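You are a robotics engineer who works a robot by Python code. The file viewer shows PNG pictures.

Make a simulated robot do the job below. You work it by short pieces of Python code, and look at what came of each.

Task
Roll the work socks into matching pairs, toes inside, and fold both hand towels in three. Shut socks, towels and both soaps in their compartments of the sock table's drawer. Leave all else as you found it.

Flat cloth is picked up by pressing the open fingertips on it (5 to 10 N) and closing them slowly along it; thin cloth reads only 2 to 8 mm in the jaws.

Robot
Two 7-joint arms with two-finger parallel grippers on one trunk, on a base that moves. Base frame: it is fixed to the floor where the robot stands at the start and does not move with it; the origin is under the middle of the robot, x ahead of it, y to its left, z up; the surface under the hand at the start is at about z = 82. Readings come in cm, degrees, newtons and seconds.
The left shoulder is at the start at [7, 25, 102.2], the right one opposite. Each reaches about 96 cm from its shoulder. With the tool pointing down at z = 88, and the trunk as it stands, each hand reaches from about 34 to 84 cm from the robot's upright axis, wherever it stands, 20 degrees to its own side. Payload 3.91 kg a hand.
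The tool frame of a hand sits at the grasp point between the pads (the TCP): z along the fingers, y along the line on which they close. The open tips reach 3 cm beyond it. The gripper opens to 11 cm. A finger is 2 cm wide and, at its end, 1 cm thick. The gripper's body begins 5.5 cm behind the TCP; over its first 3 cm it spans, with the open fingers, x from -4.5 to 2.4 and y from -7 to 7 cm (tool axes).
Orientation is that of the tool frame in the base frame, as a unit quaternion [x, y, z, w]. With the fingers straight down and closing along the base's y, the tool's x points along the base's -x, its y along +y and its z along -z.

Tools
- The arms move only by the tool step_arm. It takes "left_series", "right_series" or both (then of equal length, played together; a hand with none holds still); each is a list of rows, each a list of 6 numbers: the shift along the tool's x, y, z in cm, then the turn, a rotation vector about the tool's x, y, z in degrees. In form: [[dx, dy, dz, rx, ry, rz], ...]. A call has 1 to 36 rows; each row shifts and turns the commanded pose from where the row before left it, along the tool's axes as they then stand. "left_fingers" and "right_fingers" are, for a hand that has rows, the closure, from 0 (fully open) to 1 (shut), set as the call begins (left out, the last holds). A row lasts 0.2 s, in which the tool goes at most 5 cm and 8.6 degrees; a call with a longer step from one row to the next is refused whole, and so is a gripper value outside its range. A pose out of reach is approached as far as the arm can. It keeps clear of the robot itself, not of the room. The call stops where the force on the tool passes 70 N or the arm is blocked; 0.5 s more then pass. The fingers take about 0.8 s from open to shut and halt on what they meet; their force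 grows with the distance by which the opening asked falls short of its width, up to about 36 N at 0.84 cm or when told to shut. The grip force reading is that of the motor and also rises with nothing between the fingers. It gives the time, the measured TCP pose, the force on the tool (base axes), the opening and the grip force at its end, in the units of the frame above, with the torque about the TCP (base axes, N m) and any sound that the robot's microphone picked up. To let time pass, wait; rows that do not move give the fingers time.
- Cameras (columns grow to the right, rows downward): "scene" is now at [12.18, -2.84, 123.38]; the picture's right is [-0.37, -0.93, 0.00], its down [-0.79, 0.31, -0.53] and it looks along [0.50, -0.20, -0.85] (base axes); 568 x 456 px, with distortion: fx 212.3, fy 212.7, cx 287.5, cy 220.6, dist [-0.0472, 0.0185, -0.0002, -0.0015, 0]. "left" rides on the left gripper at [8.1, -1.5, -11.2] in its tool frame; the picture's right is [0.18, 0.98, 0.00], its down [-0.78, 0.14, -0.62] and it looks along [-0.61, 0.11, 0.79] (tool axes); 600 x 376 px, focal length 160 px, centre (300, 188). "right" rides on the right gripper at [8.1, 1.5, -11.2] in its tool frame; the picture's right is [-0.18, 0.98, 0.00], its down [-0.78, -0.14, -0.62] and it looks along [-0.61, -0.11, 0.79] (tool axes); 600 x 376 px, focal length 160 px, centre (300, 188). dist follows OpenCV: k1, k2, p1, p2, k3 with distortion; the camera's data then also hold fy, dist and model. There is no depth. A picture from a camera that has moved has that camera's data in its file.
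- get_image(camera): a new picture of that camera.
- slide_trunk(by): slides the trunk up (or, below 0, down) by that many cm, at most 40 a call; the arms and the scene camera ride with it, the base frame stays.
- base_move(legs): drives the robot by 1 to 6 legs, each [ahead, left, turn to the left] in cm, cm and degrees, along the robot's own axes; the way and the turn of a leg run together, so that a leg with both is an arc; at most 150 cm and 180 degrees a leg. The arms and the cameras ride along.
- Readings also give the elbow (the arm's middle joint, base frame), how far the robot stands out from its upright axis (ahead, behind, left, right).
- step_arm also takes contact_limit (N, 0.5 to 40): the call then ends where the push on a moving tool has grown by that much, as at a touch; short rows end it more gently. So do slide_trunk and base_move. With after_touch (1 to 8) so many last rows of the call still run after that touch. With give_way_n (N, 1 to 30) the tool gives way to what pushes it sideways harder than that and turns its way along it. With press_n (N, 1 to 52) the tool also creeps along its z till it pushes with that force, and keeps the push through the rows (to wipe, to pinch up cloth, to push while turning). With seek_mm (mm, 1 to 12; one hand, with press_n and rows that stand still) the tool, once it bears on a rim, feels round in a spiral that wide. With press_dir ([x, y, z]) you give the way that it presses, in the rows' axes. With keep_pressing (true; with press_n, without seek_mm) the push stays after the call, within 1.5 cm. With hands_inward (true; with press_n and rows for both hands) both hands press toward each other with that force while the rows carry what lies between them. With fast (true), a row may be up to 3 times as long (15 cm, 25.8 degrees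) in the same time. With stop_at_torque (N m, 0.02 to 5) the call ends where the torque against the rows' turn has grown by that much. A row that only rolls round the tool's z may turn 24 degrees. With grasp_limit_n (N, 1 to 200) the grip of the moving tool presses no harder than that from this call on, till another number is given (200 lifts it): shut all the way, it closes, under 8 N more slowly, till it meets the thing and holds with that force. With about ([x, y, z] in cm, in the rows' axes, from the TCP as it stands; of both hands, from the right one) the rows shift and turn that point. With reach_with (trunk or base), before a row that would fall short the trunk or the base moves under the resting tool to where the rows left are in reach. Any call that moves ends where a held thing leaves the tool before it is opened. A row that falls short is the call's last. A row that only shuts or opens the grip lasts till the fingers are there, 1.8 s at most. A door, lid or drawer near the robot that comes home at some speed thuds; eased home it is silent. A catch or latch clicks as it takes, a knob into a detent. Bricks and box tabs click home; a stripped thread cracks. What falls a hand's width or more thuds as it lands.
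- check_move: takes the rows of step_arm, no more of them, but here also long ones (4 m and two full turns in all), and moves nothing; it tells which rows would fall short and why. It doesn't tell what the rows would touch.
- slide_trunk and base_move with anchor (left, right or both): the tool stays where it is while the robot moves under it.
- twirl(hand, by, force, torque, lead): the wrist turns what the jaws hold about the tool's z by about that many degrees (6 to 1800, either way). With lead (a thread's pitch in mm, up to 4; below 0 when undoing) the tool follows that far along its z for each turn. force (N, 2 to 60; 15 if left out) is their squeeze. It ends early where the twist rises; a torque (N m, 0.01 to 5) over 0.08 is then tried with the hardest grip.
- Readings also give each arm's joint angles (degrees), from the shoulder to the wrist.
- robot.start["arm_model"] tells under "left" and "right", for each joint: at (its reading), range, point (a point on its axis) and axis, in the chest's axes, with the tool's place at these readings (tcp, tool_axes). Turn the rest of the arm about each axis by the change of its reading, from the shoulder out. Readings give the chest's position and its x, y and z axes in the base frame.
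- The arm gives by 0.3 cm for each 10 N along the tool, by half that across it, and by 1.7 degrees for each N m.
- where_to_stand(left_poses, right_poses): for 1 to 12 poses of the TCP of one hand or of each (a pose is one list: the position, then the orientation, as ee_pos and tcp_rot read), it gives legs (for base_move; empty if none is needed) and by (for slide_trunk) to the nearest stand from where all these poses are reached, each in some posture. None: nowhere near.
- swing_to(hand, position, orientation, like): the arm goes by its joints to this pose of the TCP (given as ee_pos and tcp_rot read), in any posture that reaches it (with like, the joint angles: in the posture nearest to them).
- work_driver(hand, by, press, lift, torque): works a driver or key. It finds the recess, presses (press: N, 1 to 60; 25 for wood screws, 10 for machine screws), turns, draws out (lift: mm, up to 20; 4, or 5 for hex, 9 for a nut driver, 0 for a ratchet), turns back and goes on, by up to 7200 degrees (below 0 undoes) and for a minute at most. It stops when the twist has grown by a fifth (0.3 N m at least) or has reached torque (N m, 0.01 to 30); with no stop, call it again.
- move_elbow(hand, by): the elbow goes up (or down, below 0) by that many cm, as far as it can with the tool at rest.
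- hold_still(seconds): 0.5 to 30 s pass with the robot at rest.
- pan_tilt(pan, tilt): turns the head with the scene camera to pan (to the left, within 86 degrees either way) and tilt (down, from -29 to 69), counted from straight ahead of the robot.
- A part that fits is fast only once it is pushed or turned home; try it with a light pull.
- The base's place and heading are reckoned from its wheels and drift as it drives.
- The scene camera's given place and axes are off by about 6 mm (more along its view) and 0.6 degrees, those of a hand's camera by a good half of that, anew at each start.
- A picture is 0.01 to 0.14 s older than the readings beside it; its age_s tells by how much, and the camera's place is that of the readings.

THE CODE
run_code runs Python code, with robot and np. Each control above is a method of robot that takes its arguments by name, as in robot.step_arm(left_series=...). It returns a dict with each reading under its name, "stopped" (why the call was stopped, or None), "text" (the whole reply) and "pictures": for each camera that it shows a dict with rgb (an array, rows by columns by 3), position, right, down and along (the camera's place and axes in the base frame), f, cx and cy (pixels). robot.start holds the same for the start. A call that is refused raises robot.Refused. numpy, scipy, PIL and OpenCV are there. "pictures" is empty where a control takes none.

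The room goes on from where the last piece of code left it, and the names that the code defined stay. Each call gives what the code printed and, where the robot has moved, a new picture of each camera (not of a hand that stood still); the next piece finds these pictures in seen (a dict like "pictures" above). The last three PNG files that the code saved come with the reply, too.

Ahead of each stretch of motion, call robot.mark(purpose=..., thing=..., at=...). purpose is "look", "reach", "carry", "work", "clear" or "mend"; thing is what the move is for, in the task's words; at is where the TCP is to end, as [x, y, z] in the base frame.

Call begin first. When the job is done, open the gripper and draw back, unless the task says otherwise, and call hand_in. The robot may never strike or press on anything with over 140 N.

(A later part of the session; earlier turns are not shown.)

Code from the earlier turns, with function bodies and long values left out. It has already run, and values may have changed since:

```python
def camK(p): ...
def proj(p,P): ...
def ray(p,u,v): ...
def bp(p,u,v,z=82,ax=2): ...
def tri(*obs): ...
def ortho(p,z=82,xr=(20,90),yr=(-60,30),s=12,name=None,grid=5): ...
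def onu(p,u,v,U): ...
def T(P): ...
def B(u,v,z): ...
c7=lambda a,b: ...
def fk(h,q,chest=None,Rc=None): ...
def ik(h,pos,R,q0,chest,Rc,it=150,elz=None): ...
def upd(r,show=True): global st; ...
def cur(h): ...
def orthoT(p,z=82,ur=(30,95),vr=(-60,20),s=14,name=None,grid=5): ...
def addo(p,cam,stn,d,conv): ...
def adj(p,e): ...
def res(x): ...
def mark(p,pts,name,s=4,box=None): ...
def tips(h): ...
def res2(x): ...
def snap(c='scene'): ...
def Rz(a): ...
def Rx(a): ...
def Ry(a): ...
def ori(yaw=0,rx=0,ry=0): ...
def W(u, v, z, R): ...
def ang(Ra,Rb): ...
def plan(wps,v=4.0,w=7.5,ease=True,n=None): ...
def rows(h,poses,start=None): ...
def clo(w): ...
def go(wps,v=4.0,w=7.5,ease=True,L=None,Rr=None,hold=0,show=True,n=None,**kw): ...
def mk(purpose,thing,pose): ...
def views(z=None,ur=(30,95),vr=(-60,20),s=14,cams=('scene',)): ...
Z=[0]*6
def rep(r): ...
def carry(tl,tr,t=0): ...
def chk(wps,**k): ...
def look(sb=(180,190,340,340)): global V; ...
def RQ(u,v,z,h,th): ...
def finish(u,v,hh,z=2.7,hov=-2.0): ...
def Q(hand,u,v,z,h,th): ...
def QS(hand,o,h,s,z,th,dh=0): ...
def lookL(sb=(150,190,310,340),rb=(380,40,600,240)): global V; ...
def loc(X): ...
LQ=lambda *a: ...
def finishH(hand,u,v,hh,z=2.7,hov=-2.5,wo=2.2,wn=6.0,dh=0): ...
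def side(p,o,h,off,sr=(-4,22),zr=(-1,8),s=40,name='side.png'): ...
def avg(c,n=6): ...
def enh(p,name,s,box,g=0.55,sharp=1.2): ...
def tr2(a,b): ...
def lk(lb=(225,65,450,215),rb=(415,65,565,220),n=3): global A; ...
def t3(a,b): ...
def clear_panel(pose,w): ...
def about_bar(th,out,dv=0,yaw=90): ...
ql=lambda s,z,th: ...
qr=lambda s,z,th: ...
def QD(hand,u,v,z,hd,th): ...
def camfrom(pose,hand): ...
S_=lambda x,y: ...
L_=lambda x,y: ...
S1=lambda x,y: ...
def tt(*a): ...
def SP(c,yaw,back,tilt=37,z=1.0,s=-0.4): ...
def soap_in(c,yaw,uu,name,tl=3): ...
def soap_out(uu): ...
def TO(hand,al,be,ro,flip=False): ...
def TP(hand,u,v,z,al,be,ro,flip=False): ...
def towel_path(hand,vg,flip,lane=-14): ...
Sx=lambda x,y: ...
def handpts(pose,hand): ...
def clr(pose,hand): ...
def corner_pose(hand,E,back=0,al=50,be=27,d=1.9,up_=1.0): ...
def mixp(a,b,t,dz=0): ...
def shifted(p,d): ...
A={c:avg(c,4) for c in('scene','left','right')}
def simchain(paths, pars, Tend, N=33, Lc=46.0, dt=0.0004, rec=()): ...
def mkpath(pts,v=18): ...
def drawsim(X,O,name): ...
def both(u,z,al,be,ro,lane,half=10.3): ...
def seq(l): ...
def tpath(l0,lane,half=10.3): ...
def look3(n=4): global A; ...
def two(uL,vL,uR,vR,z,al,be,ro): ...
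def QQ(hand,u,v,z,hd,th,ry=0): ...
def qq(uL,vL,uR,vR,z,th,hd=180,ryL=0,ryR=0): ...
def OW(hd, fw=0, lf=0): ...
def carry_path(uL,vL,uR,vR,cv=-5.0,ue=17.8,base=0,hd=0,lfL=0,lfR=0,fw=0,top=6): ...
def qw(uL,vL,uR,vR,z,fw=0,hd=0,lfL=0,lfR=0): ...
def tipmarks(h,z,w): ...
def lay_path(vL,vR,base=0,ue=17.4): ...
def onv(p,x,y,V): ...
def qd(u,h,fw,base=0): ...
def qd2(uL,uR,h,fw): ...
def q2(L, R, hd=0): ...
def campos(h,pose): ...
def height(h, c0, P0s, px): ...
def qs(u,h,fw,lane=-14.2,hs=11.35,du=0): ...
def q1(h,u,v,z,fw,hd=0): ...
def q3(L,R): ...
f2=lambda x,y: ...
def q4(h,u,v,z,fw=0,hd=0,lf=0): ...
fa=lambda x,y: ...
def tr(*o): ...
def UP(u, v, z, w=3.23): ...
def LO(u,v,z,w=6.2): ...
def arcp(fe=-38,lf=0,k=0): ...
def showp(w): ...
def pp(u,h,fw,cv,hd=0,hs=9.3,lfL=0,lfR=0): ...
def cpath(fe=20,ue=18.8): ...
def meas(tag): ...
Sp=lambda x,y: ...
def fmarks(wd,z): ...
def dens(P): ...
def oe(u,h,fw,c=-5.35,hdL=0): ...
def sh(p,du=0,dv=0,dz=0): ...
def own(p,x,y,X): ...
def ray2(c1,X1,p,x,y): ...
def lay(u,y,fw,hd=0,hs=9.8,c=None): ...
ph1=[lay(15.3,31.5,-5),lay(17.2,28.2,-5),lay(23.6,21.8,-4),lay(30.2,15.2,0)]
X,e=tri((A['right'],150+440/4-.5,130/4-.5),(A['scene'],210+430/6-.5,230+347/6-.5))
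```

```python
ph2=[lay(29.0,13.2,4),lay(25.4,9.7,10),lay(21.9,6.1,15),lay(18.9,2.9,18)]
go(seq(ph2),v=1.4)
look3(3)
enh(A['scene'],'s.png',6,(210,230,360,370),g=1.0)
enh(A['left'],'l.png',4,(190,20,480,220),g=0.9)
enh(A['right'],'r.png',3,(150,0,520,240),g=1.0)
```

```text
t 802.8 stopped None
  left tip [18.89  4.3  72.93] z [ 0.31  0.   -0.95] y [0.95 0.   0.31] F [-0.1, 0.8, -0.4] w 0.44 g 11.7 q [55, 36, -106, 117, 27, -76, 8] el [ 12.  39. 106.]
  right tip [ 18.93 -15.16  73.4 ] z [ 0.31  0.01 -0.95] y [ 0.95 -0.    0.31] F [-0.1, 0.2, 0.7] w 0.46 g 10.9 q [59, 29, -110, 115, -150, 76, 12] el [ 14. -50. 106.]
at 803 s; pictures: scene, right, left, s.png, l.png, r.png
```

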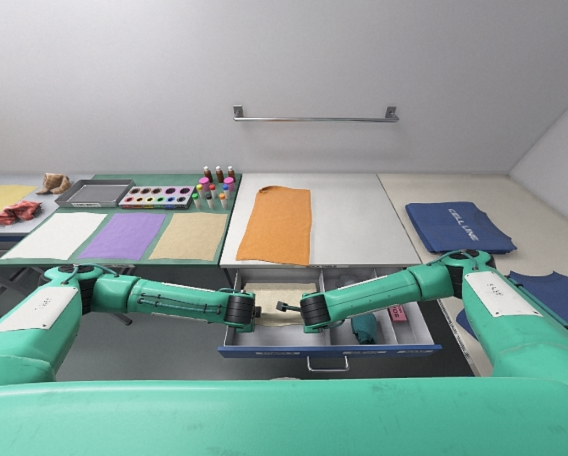

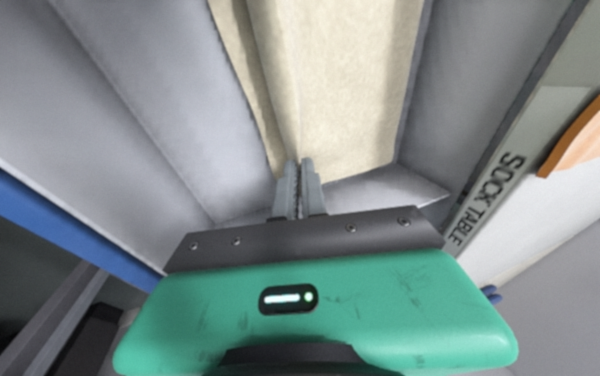

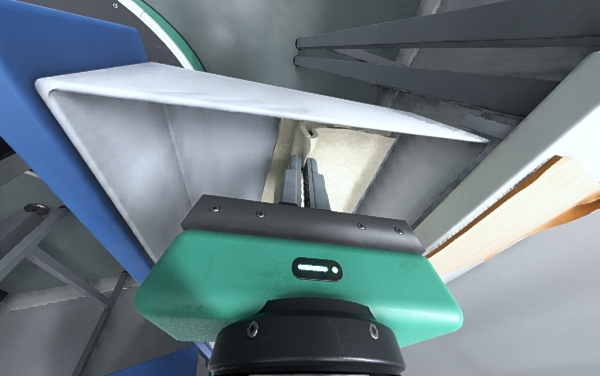

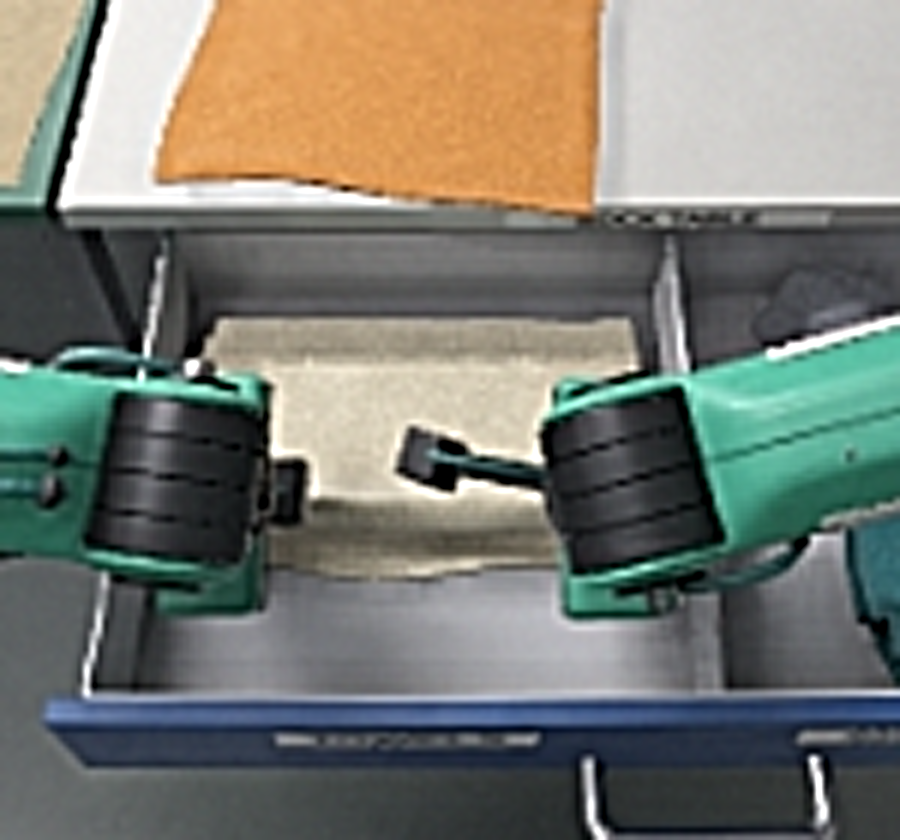

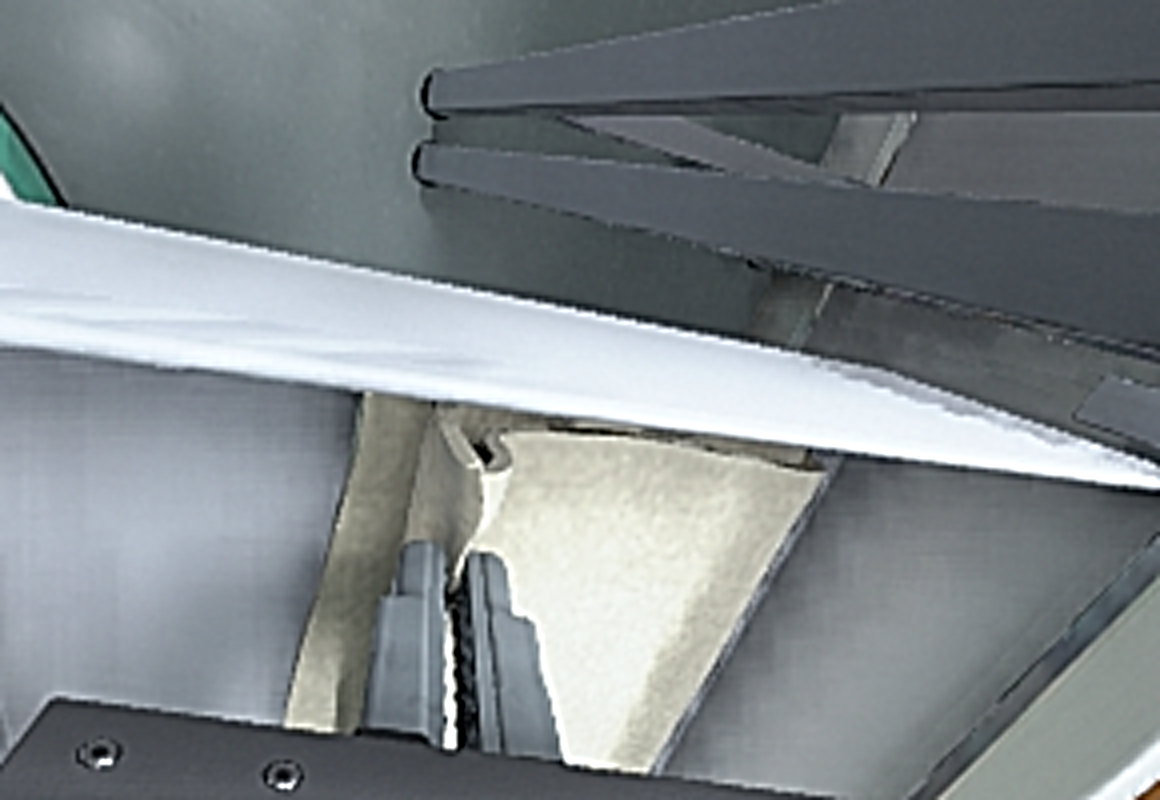

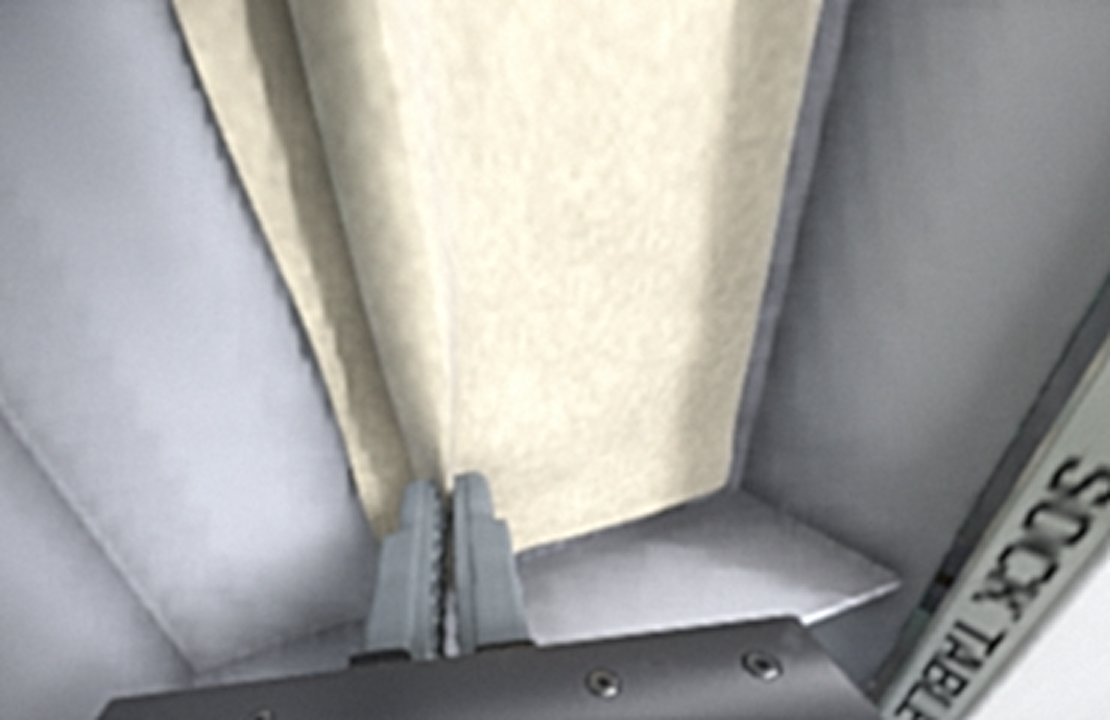

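```python
for x,y in [(218,320),(420,318),(628,320)]:
    print('S crease',T(bp(A['scene'],210+x/6-.5,230+y/6-.5,70.9)).round(1))
for x,y in [(290,568),(380,578),(520,567)]:
    print('S edge',T(bp(A['scene'],210+x/6-.5,230+y/6-.5,70.1)).round(1))
for x,y in [(822,470),(750,600),(655,770)]: print('L crease',T(bp(A['left'],190+x/4-.5,20+y/4-.5,70.7)).round(1))
for x,y in [(362,395),(330,550),(285,725)]: print('L edge',T(bp(A['left'],190+x/4-.5,20+y/4-.5,70.1)).round(1))
for x,y in [(820,0),(775,250),(727,482)]: print('R crease',T(bp(A['right'],150+x/3-.5,y/3-.5,70.7)).round(1))
for x,y in [(172,0),(280,270),(370,530)]: print('R edge',T(bp(A['right'],150+x/3-.5,y/3-.5,70.1)).round(1))
```

```text
S crease [32.1  8.  70.9]
S crease [32.1 -5.4 70.9]
S crease [ 31.8 -19.3  70.9]
S edge [16.5  2.  70.1]
S edge [15.9 -3.3 70.1]
S edge [ 16.4 -11.5  70.1]
L crease [32.4  7.1 70.7]
L crease [32.4  2.1 70.7]
L crease [32.4 -7.2 70.7]
L edge [17.   7.8 70.1]
L edge [16.6  3.6 70.1]
L edge [15.6 -3.  70.1]
R crease [32.8 -4.8 70.7]
R crease [ 32.9 -10.8  70.7]
R crease [ 32.7 -20.1  70.7]
R edge [15.8 -2.9 70.1]
R edge [16.1 -8.  70.1]
R edge [ 16.1 -17.   70.1]
at 803 s; pictures: none, as the robot has not moved
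```

```python
e1=lay(18.0,2.3,14); e2=lay(16.4,2.3,6); e3=lay(14.6,2.6,-4); e4=lay(15,7,-4); e5=lay(20,13.5,0)
c=chk(seq([e1,e2,e3,e4,e5]))
go(seq([e1]),v=1.0,show=False)
mk('clear','beige hand towel',e5['right'])
r=upd(robot.step_arm(left_series=[Z]*2,right_series=[Z]*2,left_fingers=clo(3.0),right_fingers=clo(3.0)),False)
go(seq([e2,e3,e4,e5]),v=1.6)
look3(3)
enh(A['scene'],'s.png',6,(210,230,360,370),g=1.0)
enh(A['left'],'l.png',4,(190,20,480,220),g=0.9)
enh(A['right'],'r.png',3,(150,0,520,240),g=1.0)
```

```text
7 rows: every row is in reach
t 807.1 stopped None
  left tip [19.98  4.23 83.55] z [-0.  0. -1.] y [ 1.  0. -0.] F [-0.6, 0.5, 0.0] w 3.04 g 0.0 q [68, 37, -97, 119, 64, -81, -5] el [ 15.  40. 112.]
  right tip [ 19.99 -15.39  84.12] z [-0.  0. -1.] y [ 1.  0. -0.] F [-0.4, 0.0, 0.3] w 2.96 g 0.1 q [71, 32, -100, 117, -114, 80, -1] el [ 17. -52. 113.]
at 807 s; pictures: scene, right, left, s.png, l.png, r.png
```

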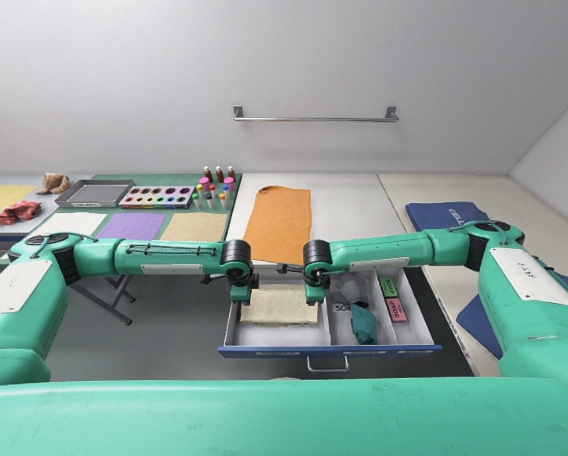

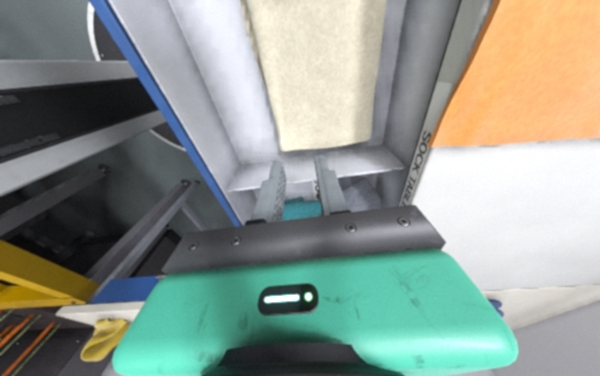

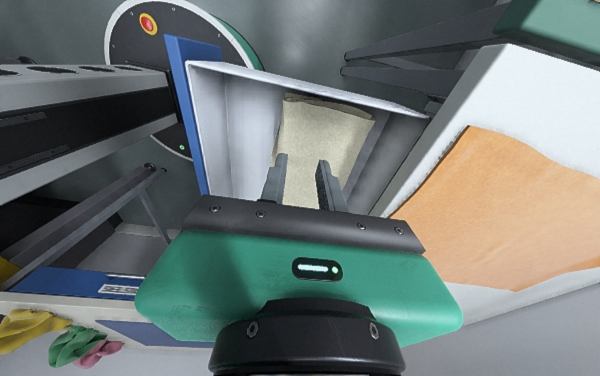

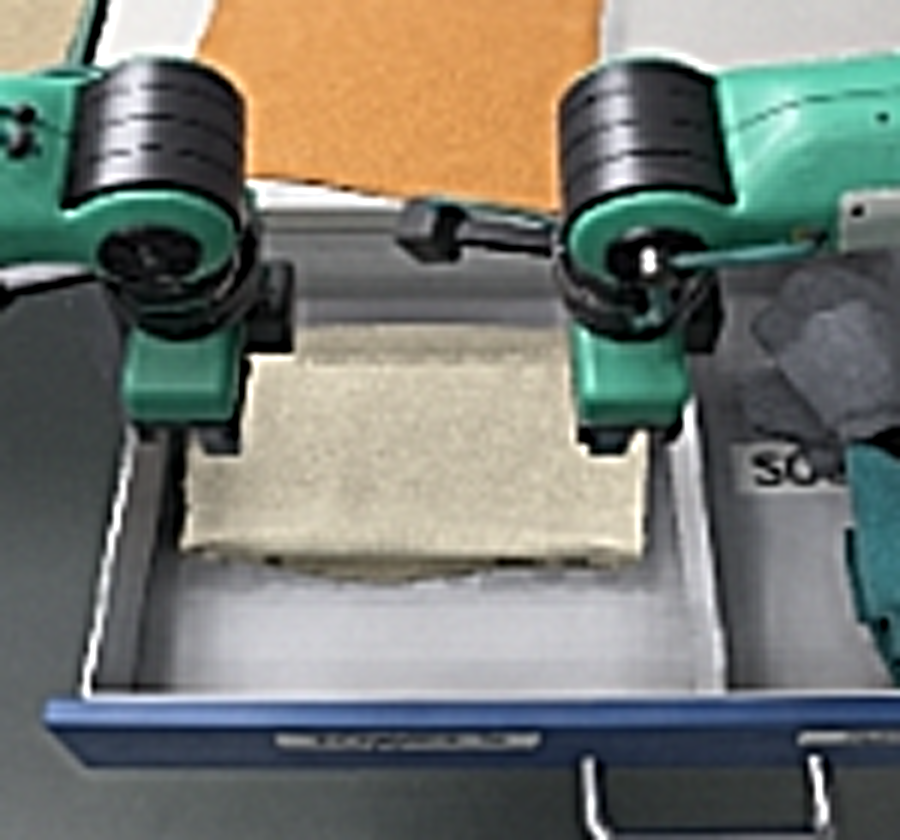

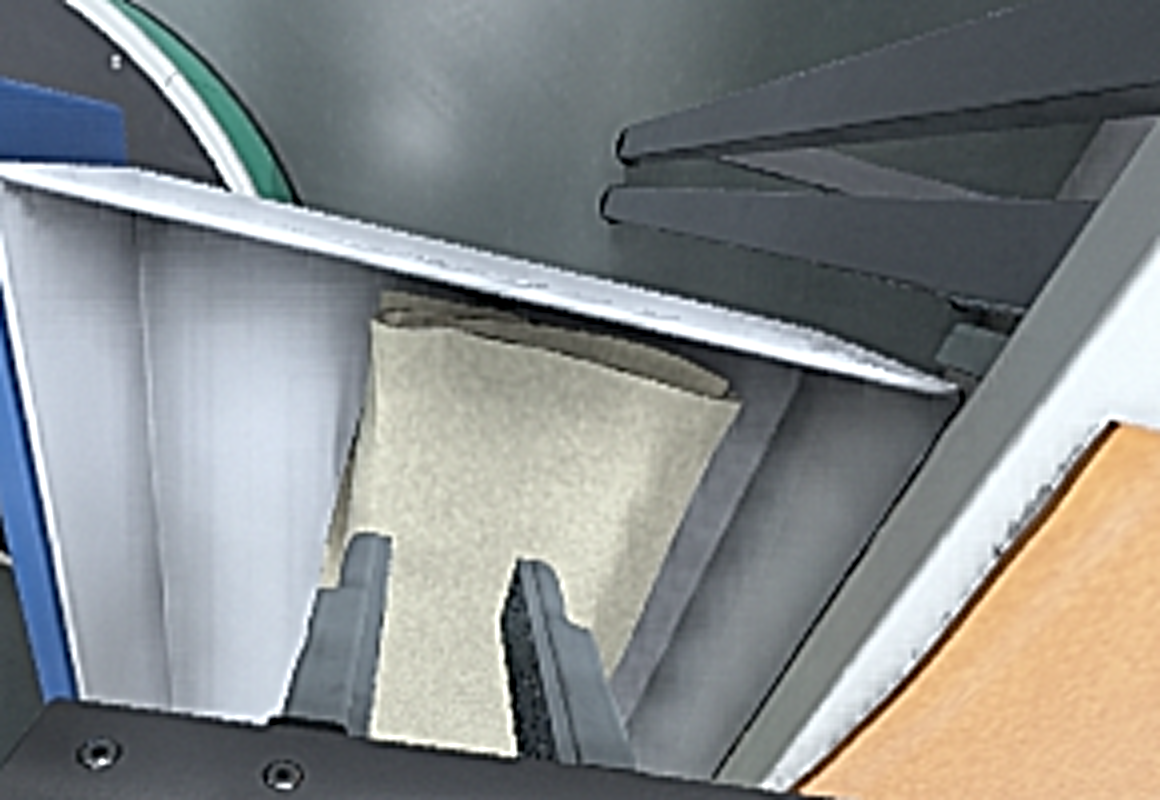

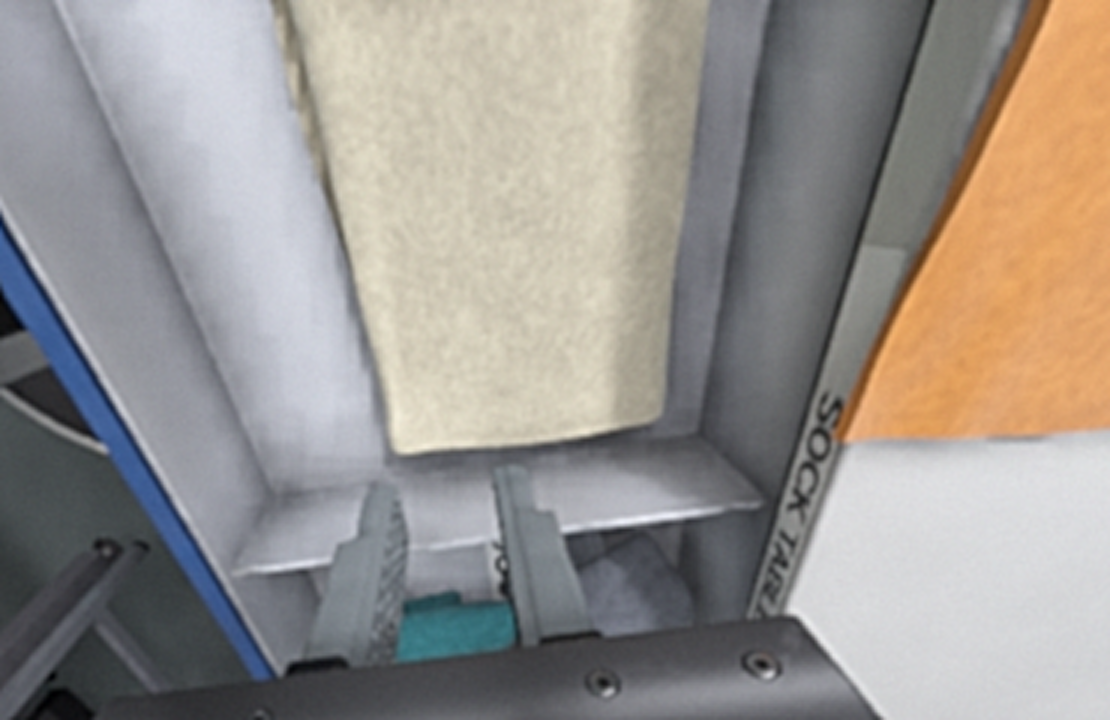

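```python
m={'left':q4('left',33,5,8,0,-3),'right':q4('right',32,-14.5,8,0,-3)}
t={'left':q4('left',50.0,5.7,6,0,-5.8),'right':q4('right',47.8,-13.7,6,0,-5.8)}
g={'left':q4('left',50.0,5.7,0.3,0,-5.8),'right':q4('right',47.8,-13.7,0.3,0,-5.8)}
c=chk(seq([m,t,g]))
if 'every row' in c['text']:
    mk('reach','orange hand towel',g['right'])
    go(seq([m,t]),v=4,L=4.0,Rr=4.0)
    look3(3)
    orthoT(A['left'],82.1,(28,85),(-22,18),16,'l.png')
    orthoT(A['right'],82.1,(28,85),(-30,10),16,'r.png')
    orthoT(A['scene'],70.9,(2,40),(-58,16),14,'s.png')
```

```text
11 rows: every row is in reach
t 809.5 stopped None
  left tip [49.97  5.74 88.11] z [ 0.  0. -1.] y [ 0.99 -0.1  -0.  ] F [-0.2, 0.7, -0.1] w 4.05 g 0.1 q [77, 20, -90, 63, 81, -81, -52] el [ 22.  29. 117.]
  right tip [ 47.75 -13.58  88.48] z [ 0.  0. -1.] y [ 0.99 -0.1   0.  ] F [-0.5, 0.2, 0.7] w 3.95 g 0.1 q [78, 15, -91, 65, -99, 81, -34] el [ 22. -41. 117.]
at 809 s; pictures: scene, right, left, l.png, r.png, s.png
```

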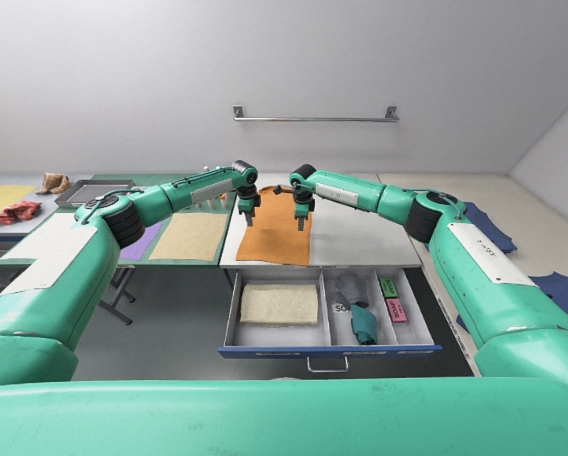

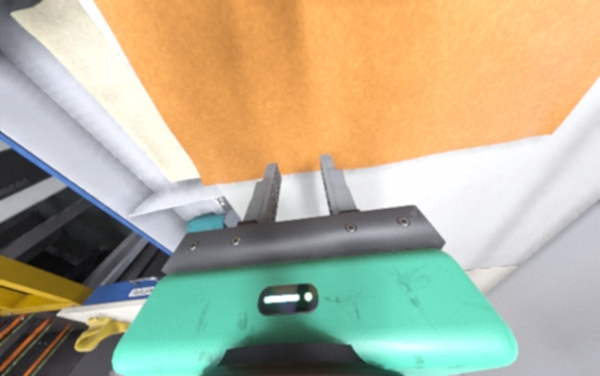

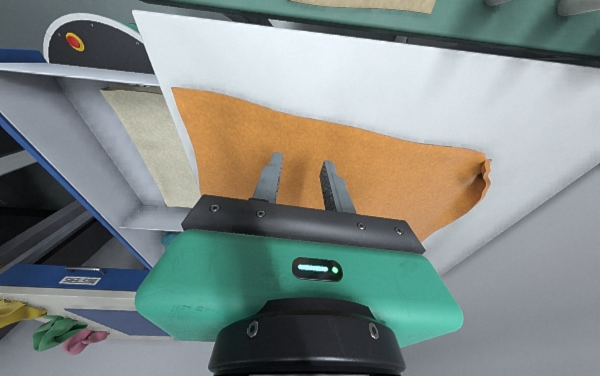

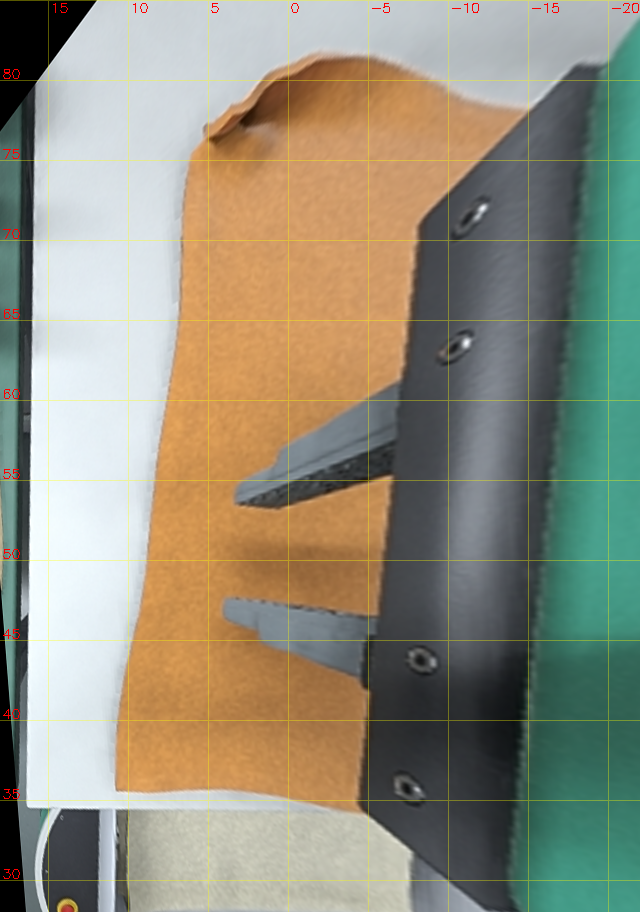

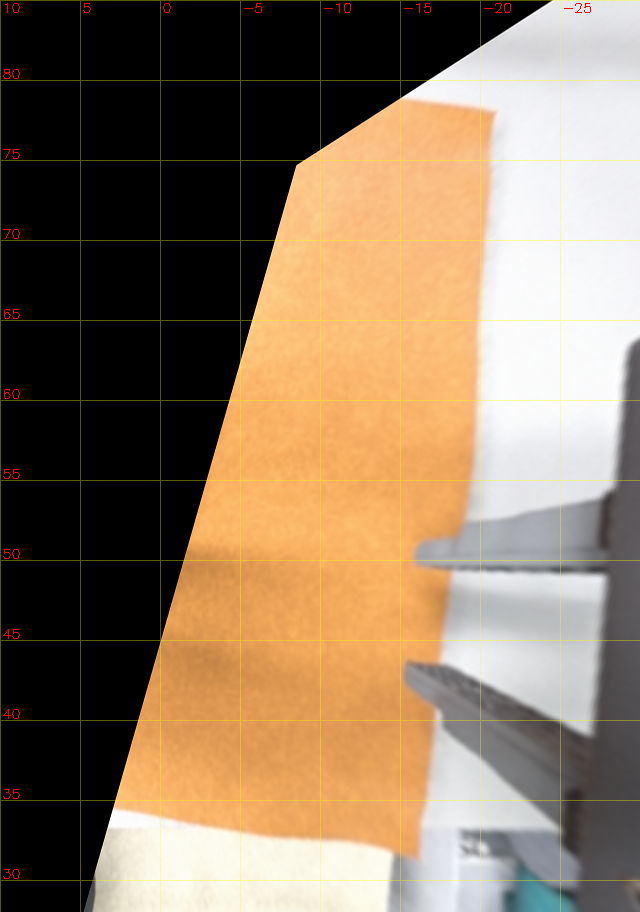

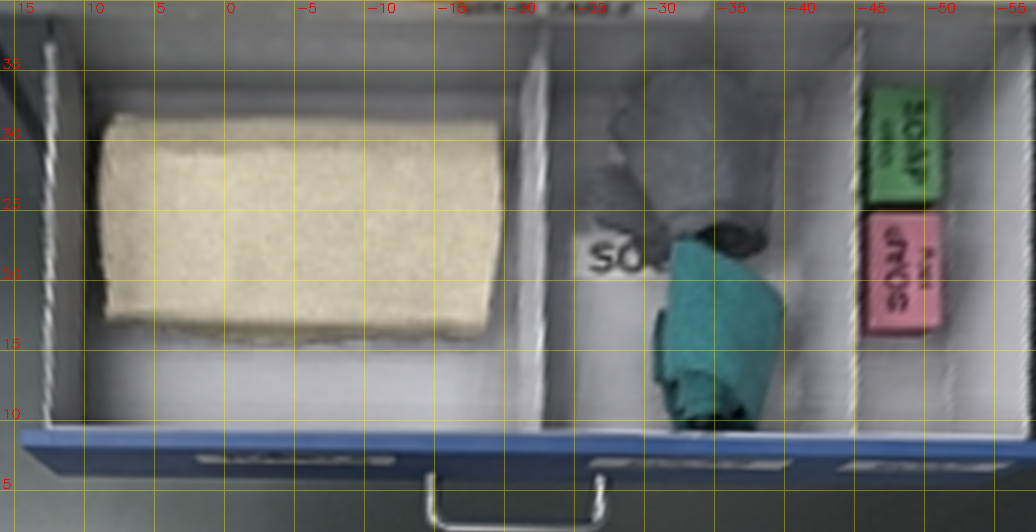

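```python
g={'left':q4('left',50.0,5.1,0.6,0,-7),'right':q4('right',47.6,-14.3,0.6,0,-7)}
go(seq([g]),v=2.2)
r=upd(robot.step_arm(left_series=[Z]*3,right_series=[Z]*3,press_n=7))
r=upd(robot.step_arm(left_series=[Z]*7,right_series=[Z]*7,press_n=7,left_fingers=1,right_fingers=1,grasp_limit_n=12))
look3(3)
enh(A['left'],'l.png',5,(200,80,400,230),g=1.0)
enh(A['right'],'r.png',5,(200,80,400,230),g=1.3)
orthoT(A['scene'],82.1,(25,90),(-30,20),12,'s.png')
```

```text
t 810.7 stopped None
  left tip [50.08  5.03 82.61] z [ 0.  0. -1.] y [ 0.99 -0.11  0.  ] F [-0.3, 0.8, 0.1] w 4.05 g 0.0 q [73, 17, -90, 58, 78, -77, -54] el [ 21.  28. 114.]
  right tip [ 47.68 -14.32  83.08] z [-0. -0. -1.] y [ 0.99 -0.12 -0.  ] F [-0.2, 0.2, 0.8] w 3.95 g 0.0 q [74, 14, -92, 61, -101, 77, -34] el [ 22. -40. 114.]
t 811.6 stopped None
  left tip [50.11  5.02 82.33] z [ 0. -0. -1.] y [ 0.99 -0.12  0.  ] F [-1.1, 1.4, 6.1] w 4.05 g 0.1 q [72, 17, -90, 57, 78, -76, -55] el [ 21.  27. 114.]
  right tip [ 47.73 -14.32  82.86] z [-0.   -0.01 -1.  ] y [ 0.99 -0.12  0.  ] F [0.3, -0.4, 6.1] w 3.95 g 0.0 q [74, 13, -92, 60, -101, 77, -35] el [ 22. -40. 114.]
t 815.8 stopped None
  left tip [50.09  5.   82.32] z [ 0.01  0.   -1.  ] y [ 0.99 -0.12  0.01] F [0.6, 1.4, 6.1] w 0.44 g 13.3 q [72, 17, -90, 57, 78, -76, -55] el [ 21.  27. 113.]
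  right tip [ 47.69 -14.32  82.84] z [ 0.01 -0.   -1.  ] y [ 0.99 -0.12  0.01] F [-1.2, 0.2, 7.8] w 0.46 g 11.2 q [74, 14, -92, 61, -102, 76, -35] el [ 22. -40. 114.]
at 816 s; pictures: scene, right, left, l.png, r.png, s.png
```

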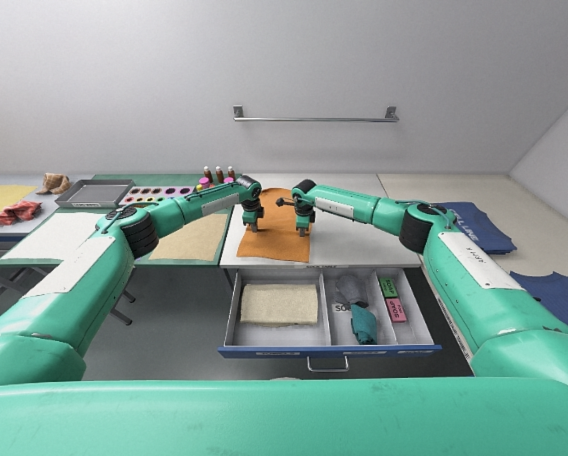

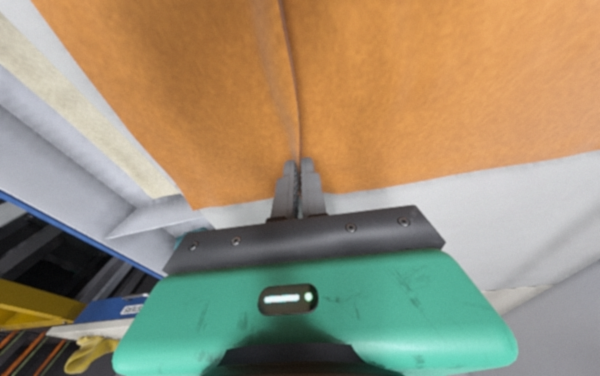

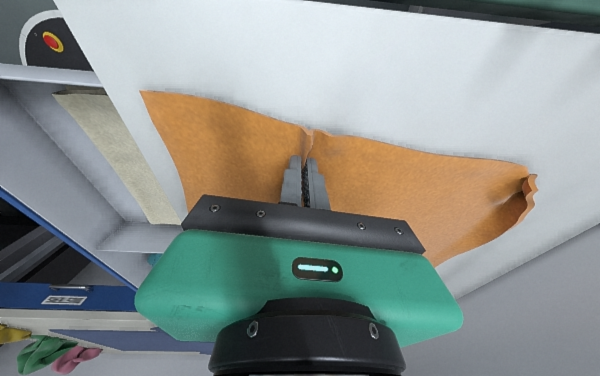

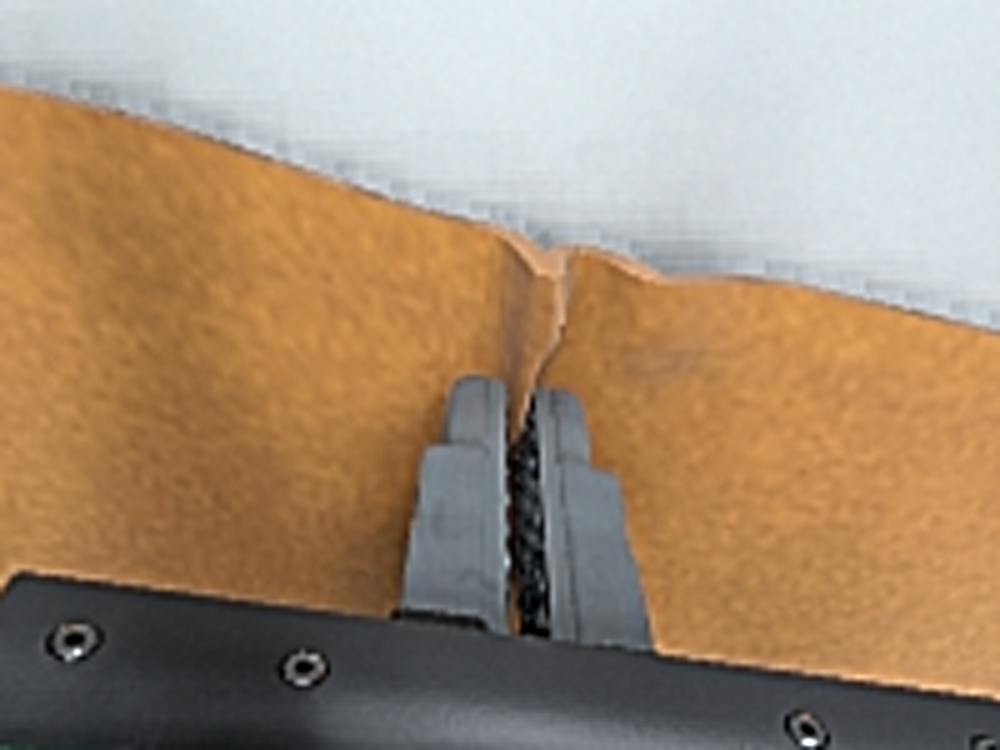

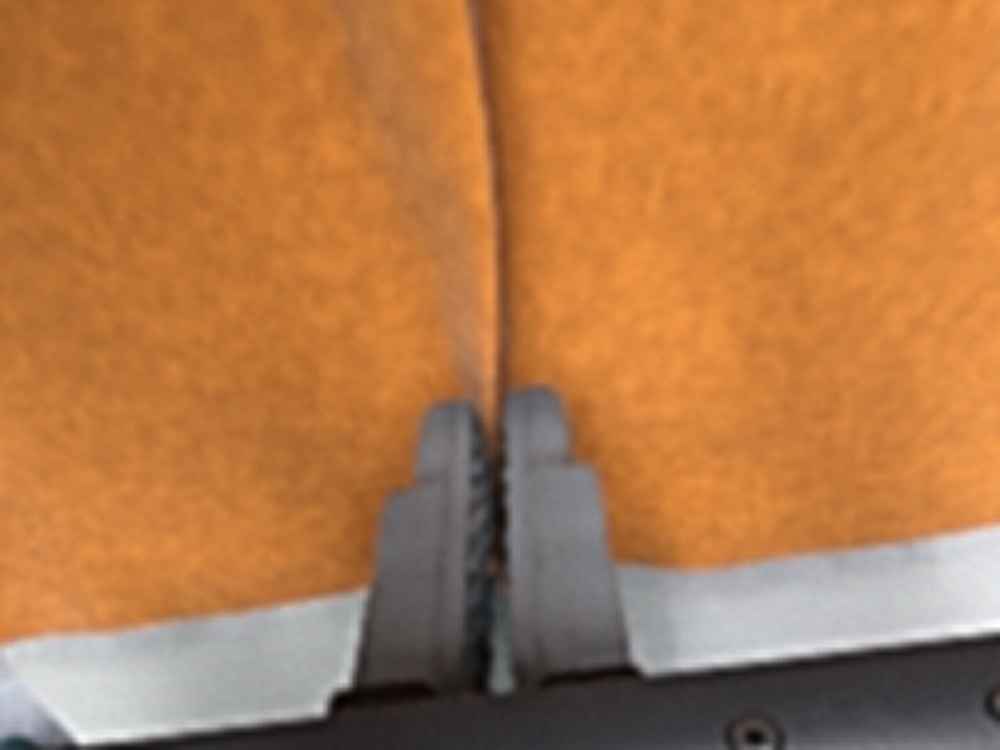

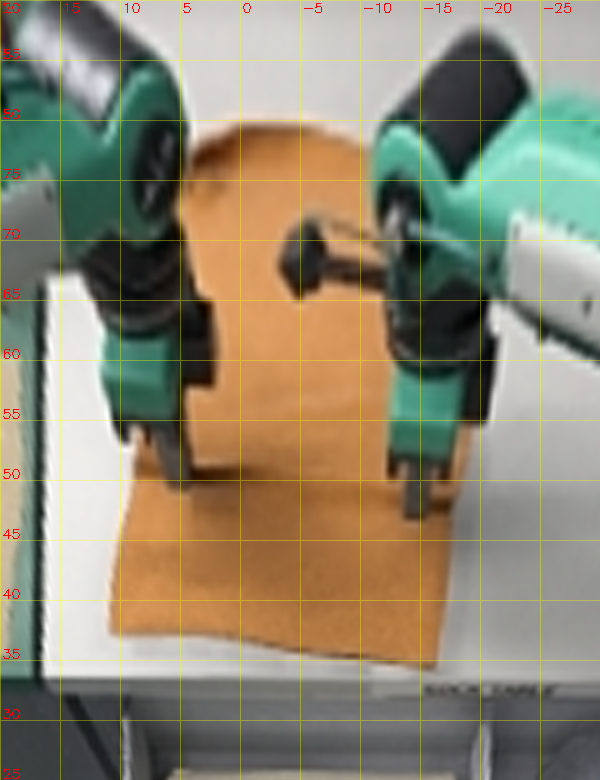

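```python
cv=-5.4
k1=pp(48.8,6,0,-4.7,-6.5,9.8); k2=pp(46,17,3,-5,-3,9.83); k3=pp(37,28,4,-5.3,0,9.85); k4=pp(26,30,0,cv,0,9.85); k5=lay(15.5,39.5,-4,hs=9.85)
c=chk(seq([k1,k2,k3,k4,k5]))
if 'every row' in c['text']:
    mk('carry','orange hand towel',k5['right'])
    go(seq([k1,k2,k3,k4,k5]),v=2.0,hold=6)
    look3(3)
    enh(A['scene'],'s.png',4,(180,180,400,380),g=0.8)
    enh(A['left'],'l.png',4,(190,20,450,230),g=1.0)
```

```text
15 rows: every row is in reach
t 823.4 stopped None
  left tip [ 15.53   4.51 109.34] z [-0.07 -0.   -1.  ] y [ 1.    0.   -0.07] F [-0.2, -0.3, -0.2] w 0.44 g 12.8 q [90, 39, -78, 132, 101, -99, 4] el [ 17.  41. 125.]
  right tip [ 15.65 -15.24 109.85] z [-0.07  0.   -1.  ] y [ 1.    0.   -0.07] F [-0.1, 0.9, 0.4] w 0.44 g 10.7 q [92, 32, -80, 128, -78, 97, 7] el [ 19. -52. 127.]
at 824 s; pictures: scene, right, left, s.png, l.png
```

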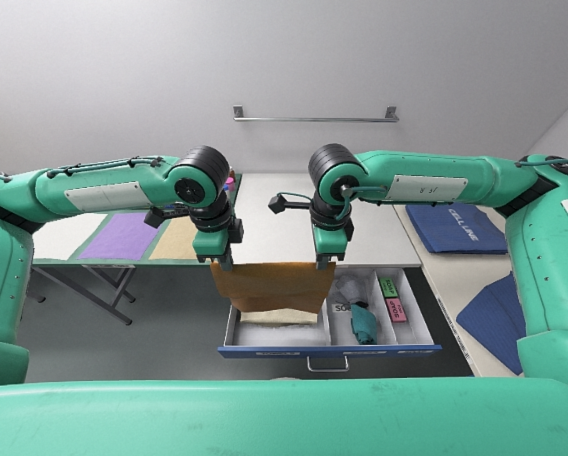

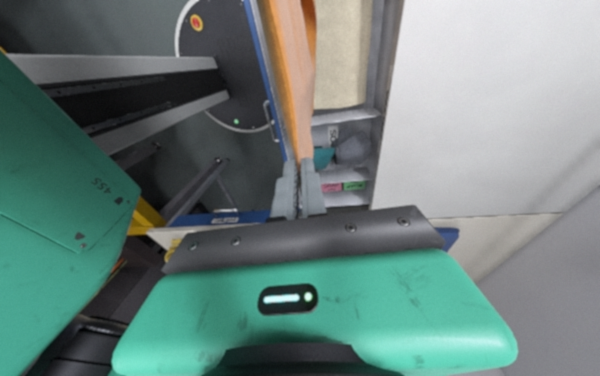

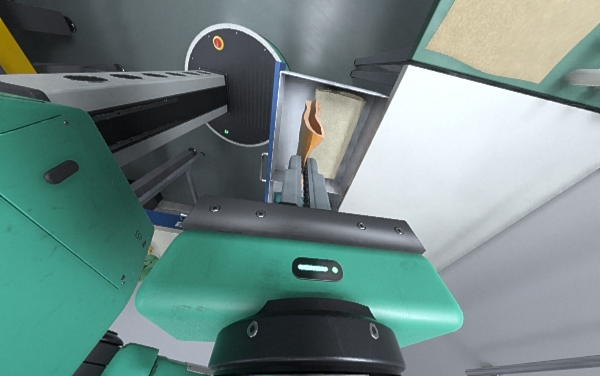

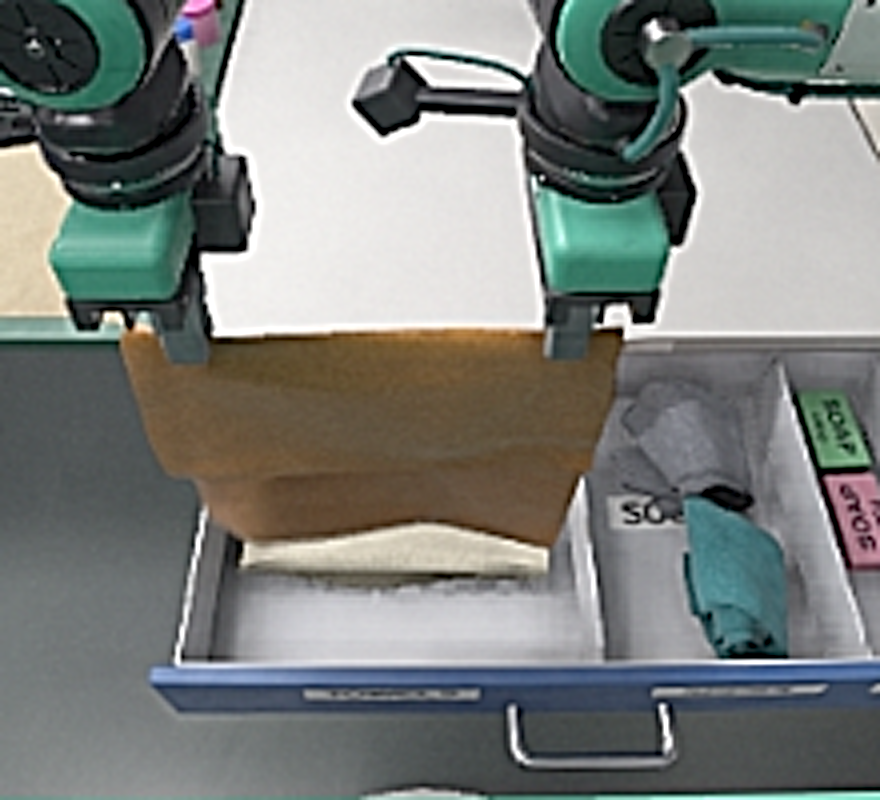

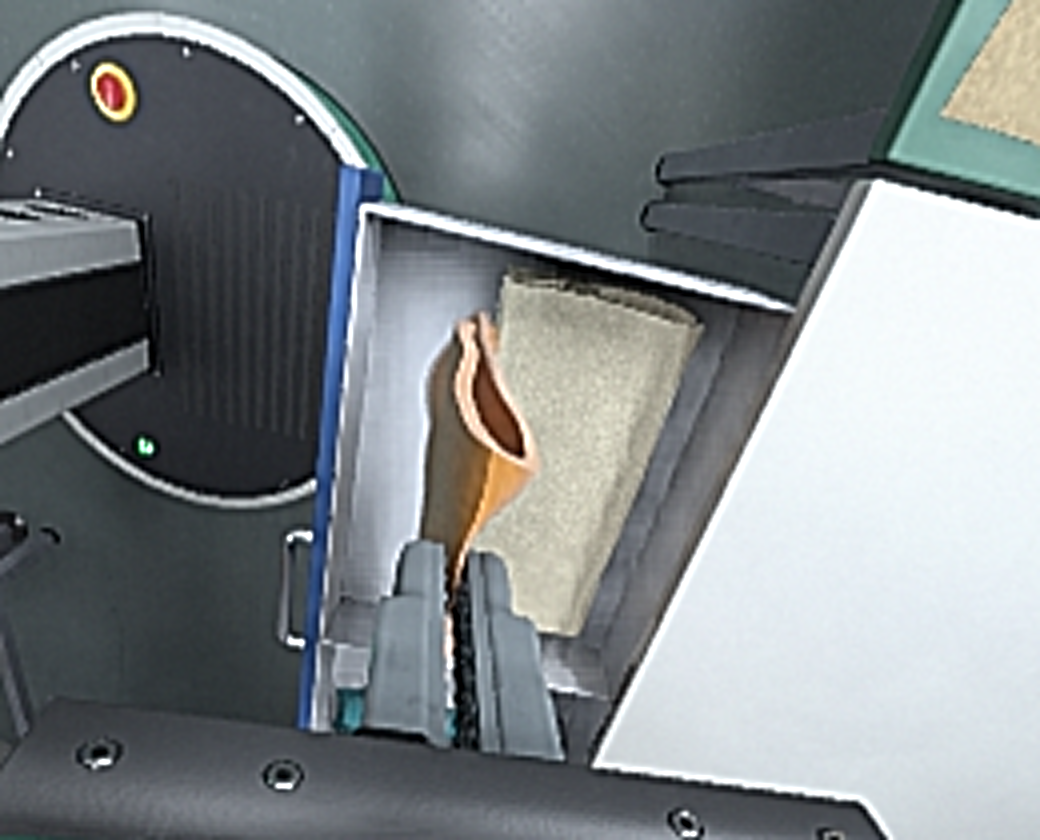

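```python
for x,y in [(215,515),(245,540),(300,541),(425,522),(552,546),(170,473),(360,472),(588,472)]:
    print([T(onu(A['scene'],180+x/4-.5,180+y/4-.5,u)).round(1).tolist() for u in (14,15.5,17)])
enh(A['right'],'r.png',6,(240,0,390,190),g=1.0)
enh(A['left'],'l.png',9,(280,80,360,170),g=1.0)
```

```text
[[14.0, 6.6, 90.7], [15.5, 7.5, 87.0], [17.0, 8.4, 83.2]]
[[14.0, 5.2, 86.2], [15.5, 6.1, 82.1], [17.0, 6.9, 78.0]]
[[14.0, 1.3, 85.9], [15.5, 1.9, 81.8], [17.0, 2.4, 77.8]]
[[14.0, -7.8, 89.2], [15.5, -7.8, 85.4], [17.0, -7.8, 81.5]]
[[14.0, -17.3, 84.3], [15.5, -17.9, 80.1], [17.0, -18.5, 75.9]]
[[14.0, 8.2, 97.4], [15.5, 9.2, 94.1], [17.0, 10.2, 90.8]]
[[14.0, -3.7, 97.4], [15.5, -3.5, 94.1], [17.0, -3.2, 90.8]]
[[14.0, -18.2, 97.0], [15.5, -18.9, 93.6], [17.0, -19.5, 90.3]]
at 824 s; pictures: r.png, l.png
```

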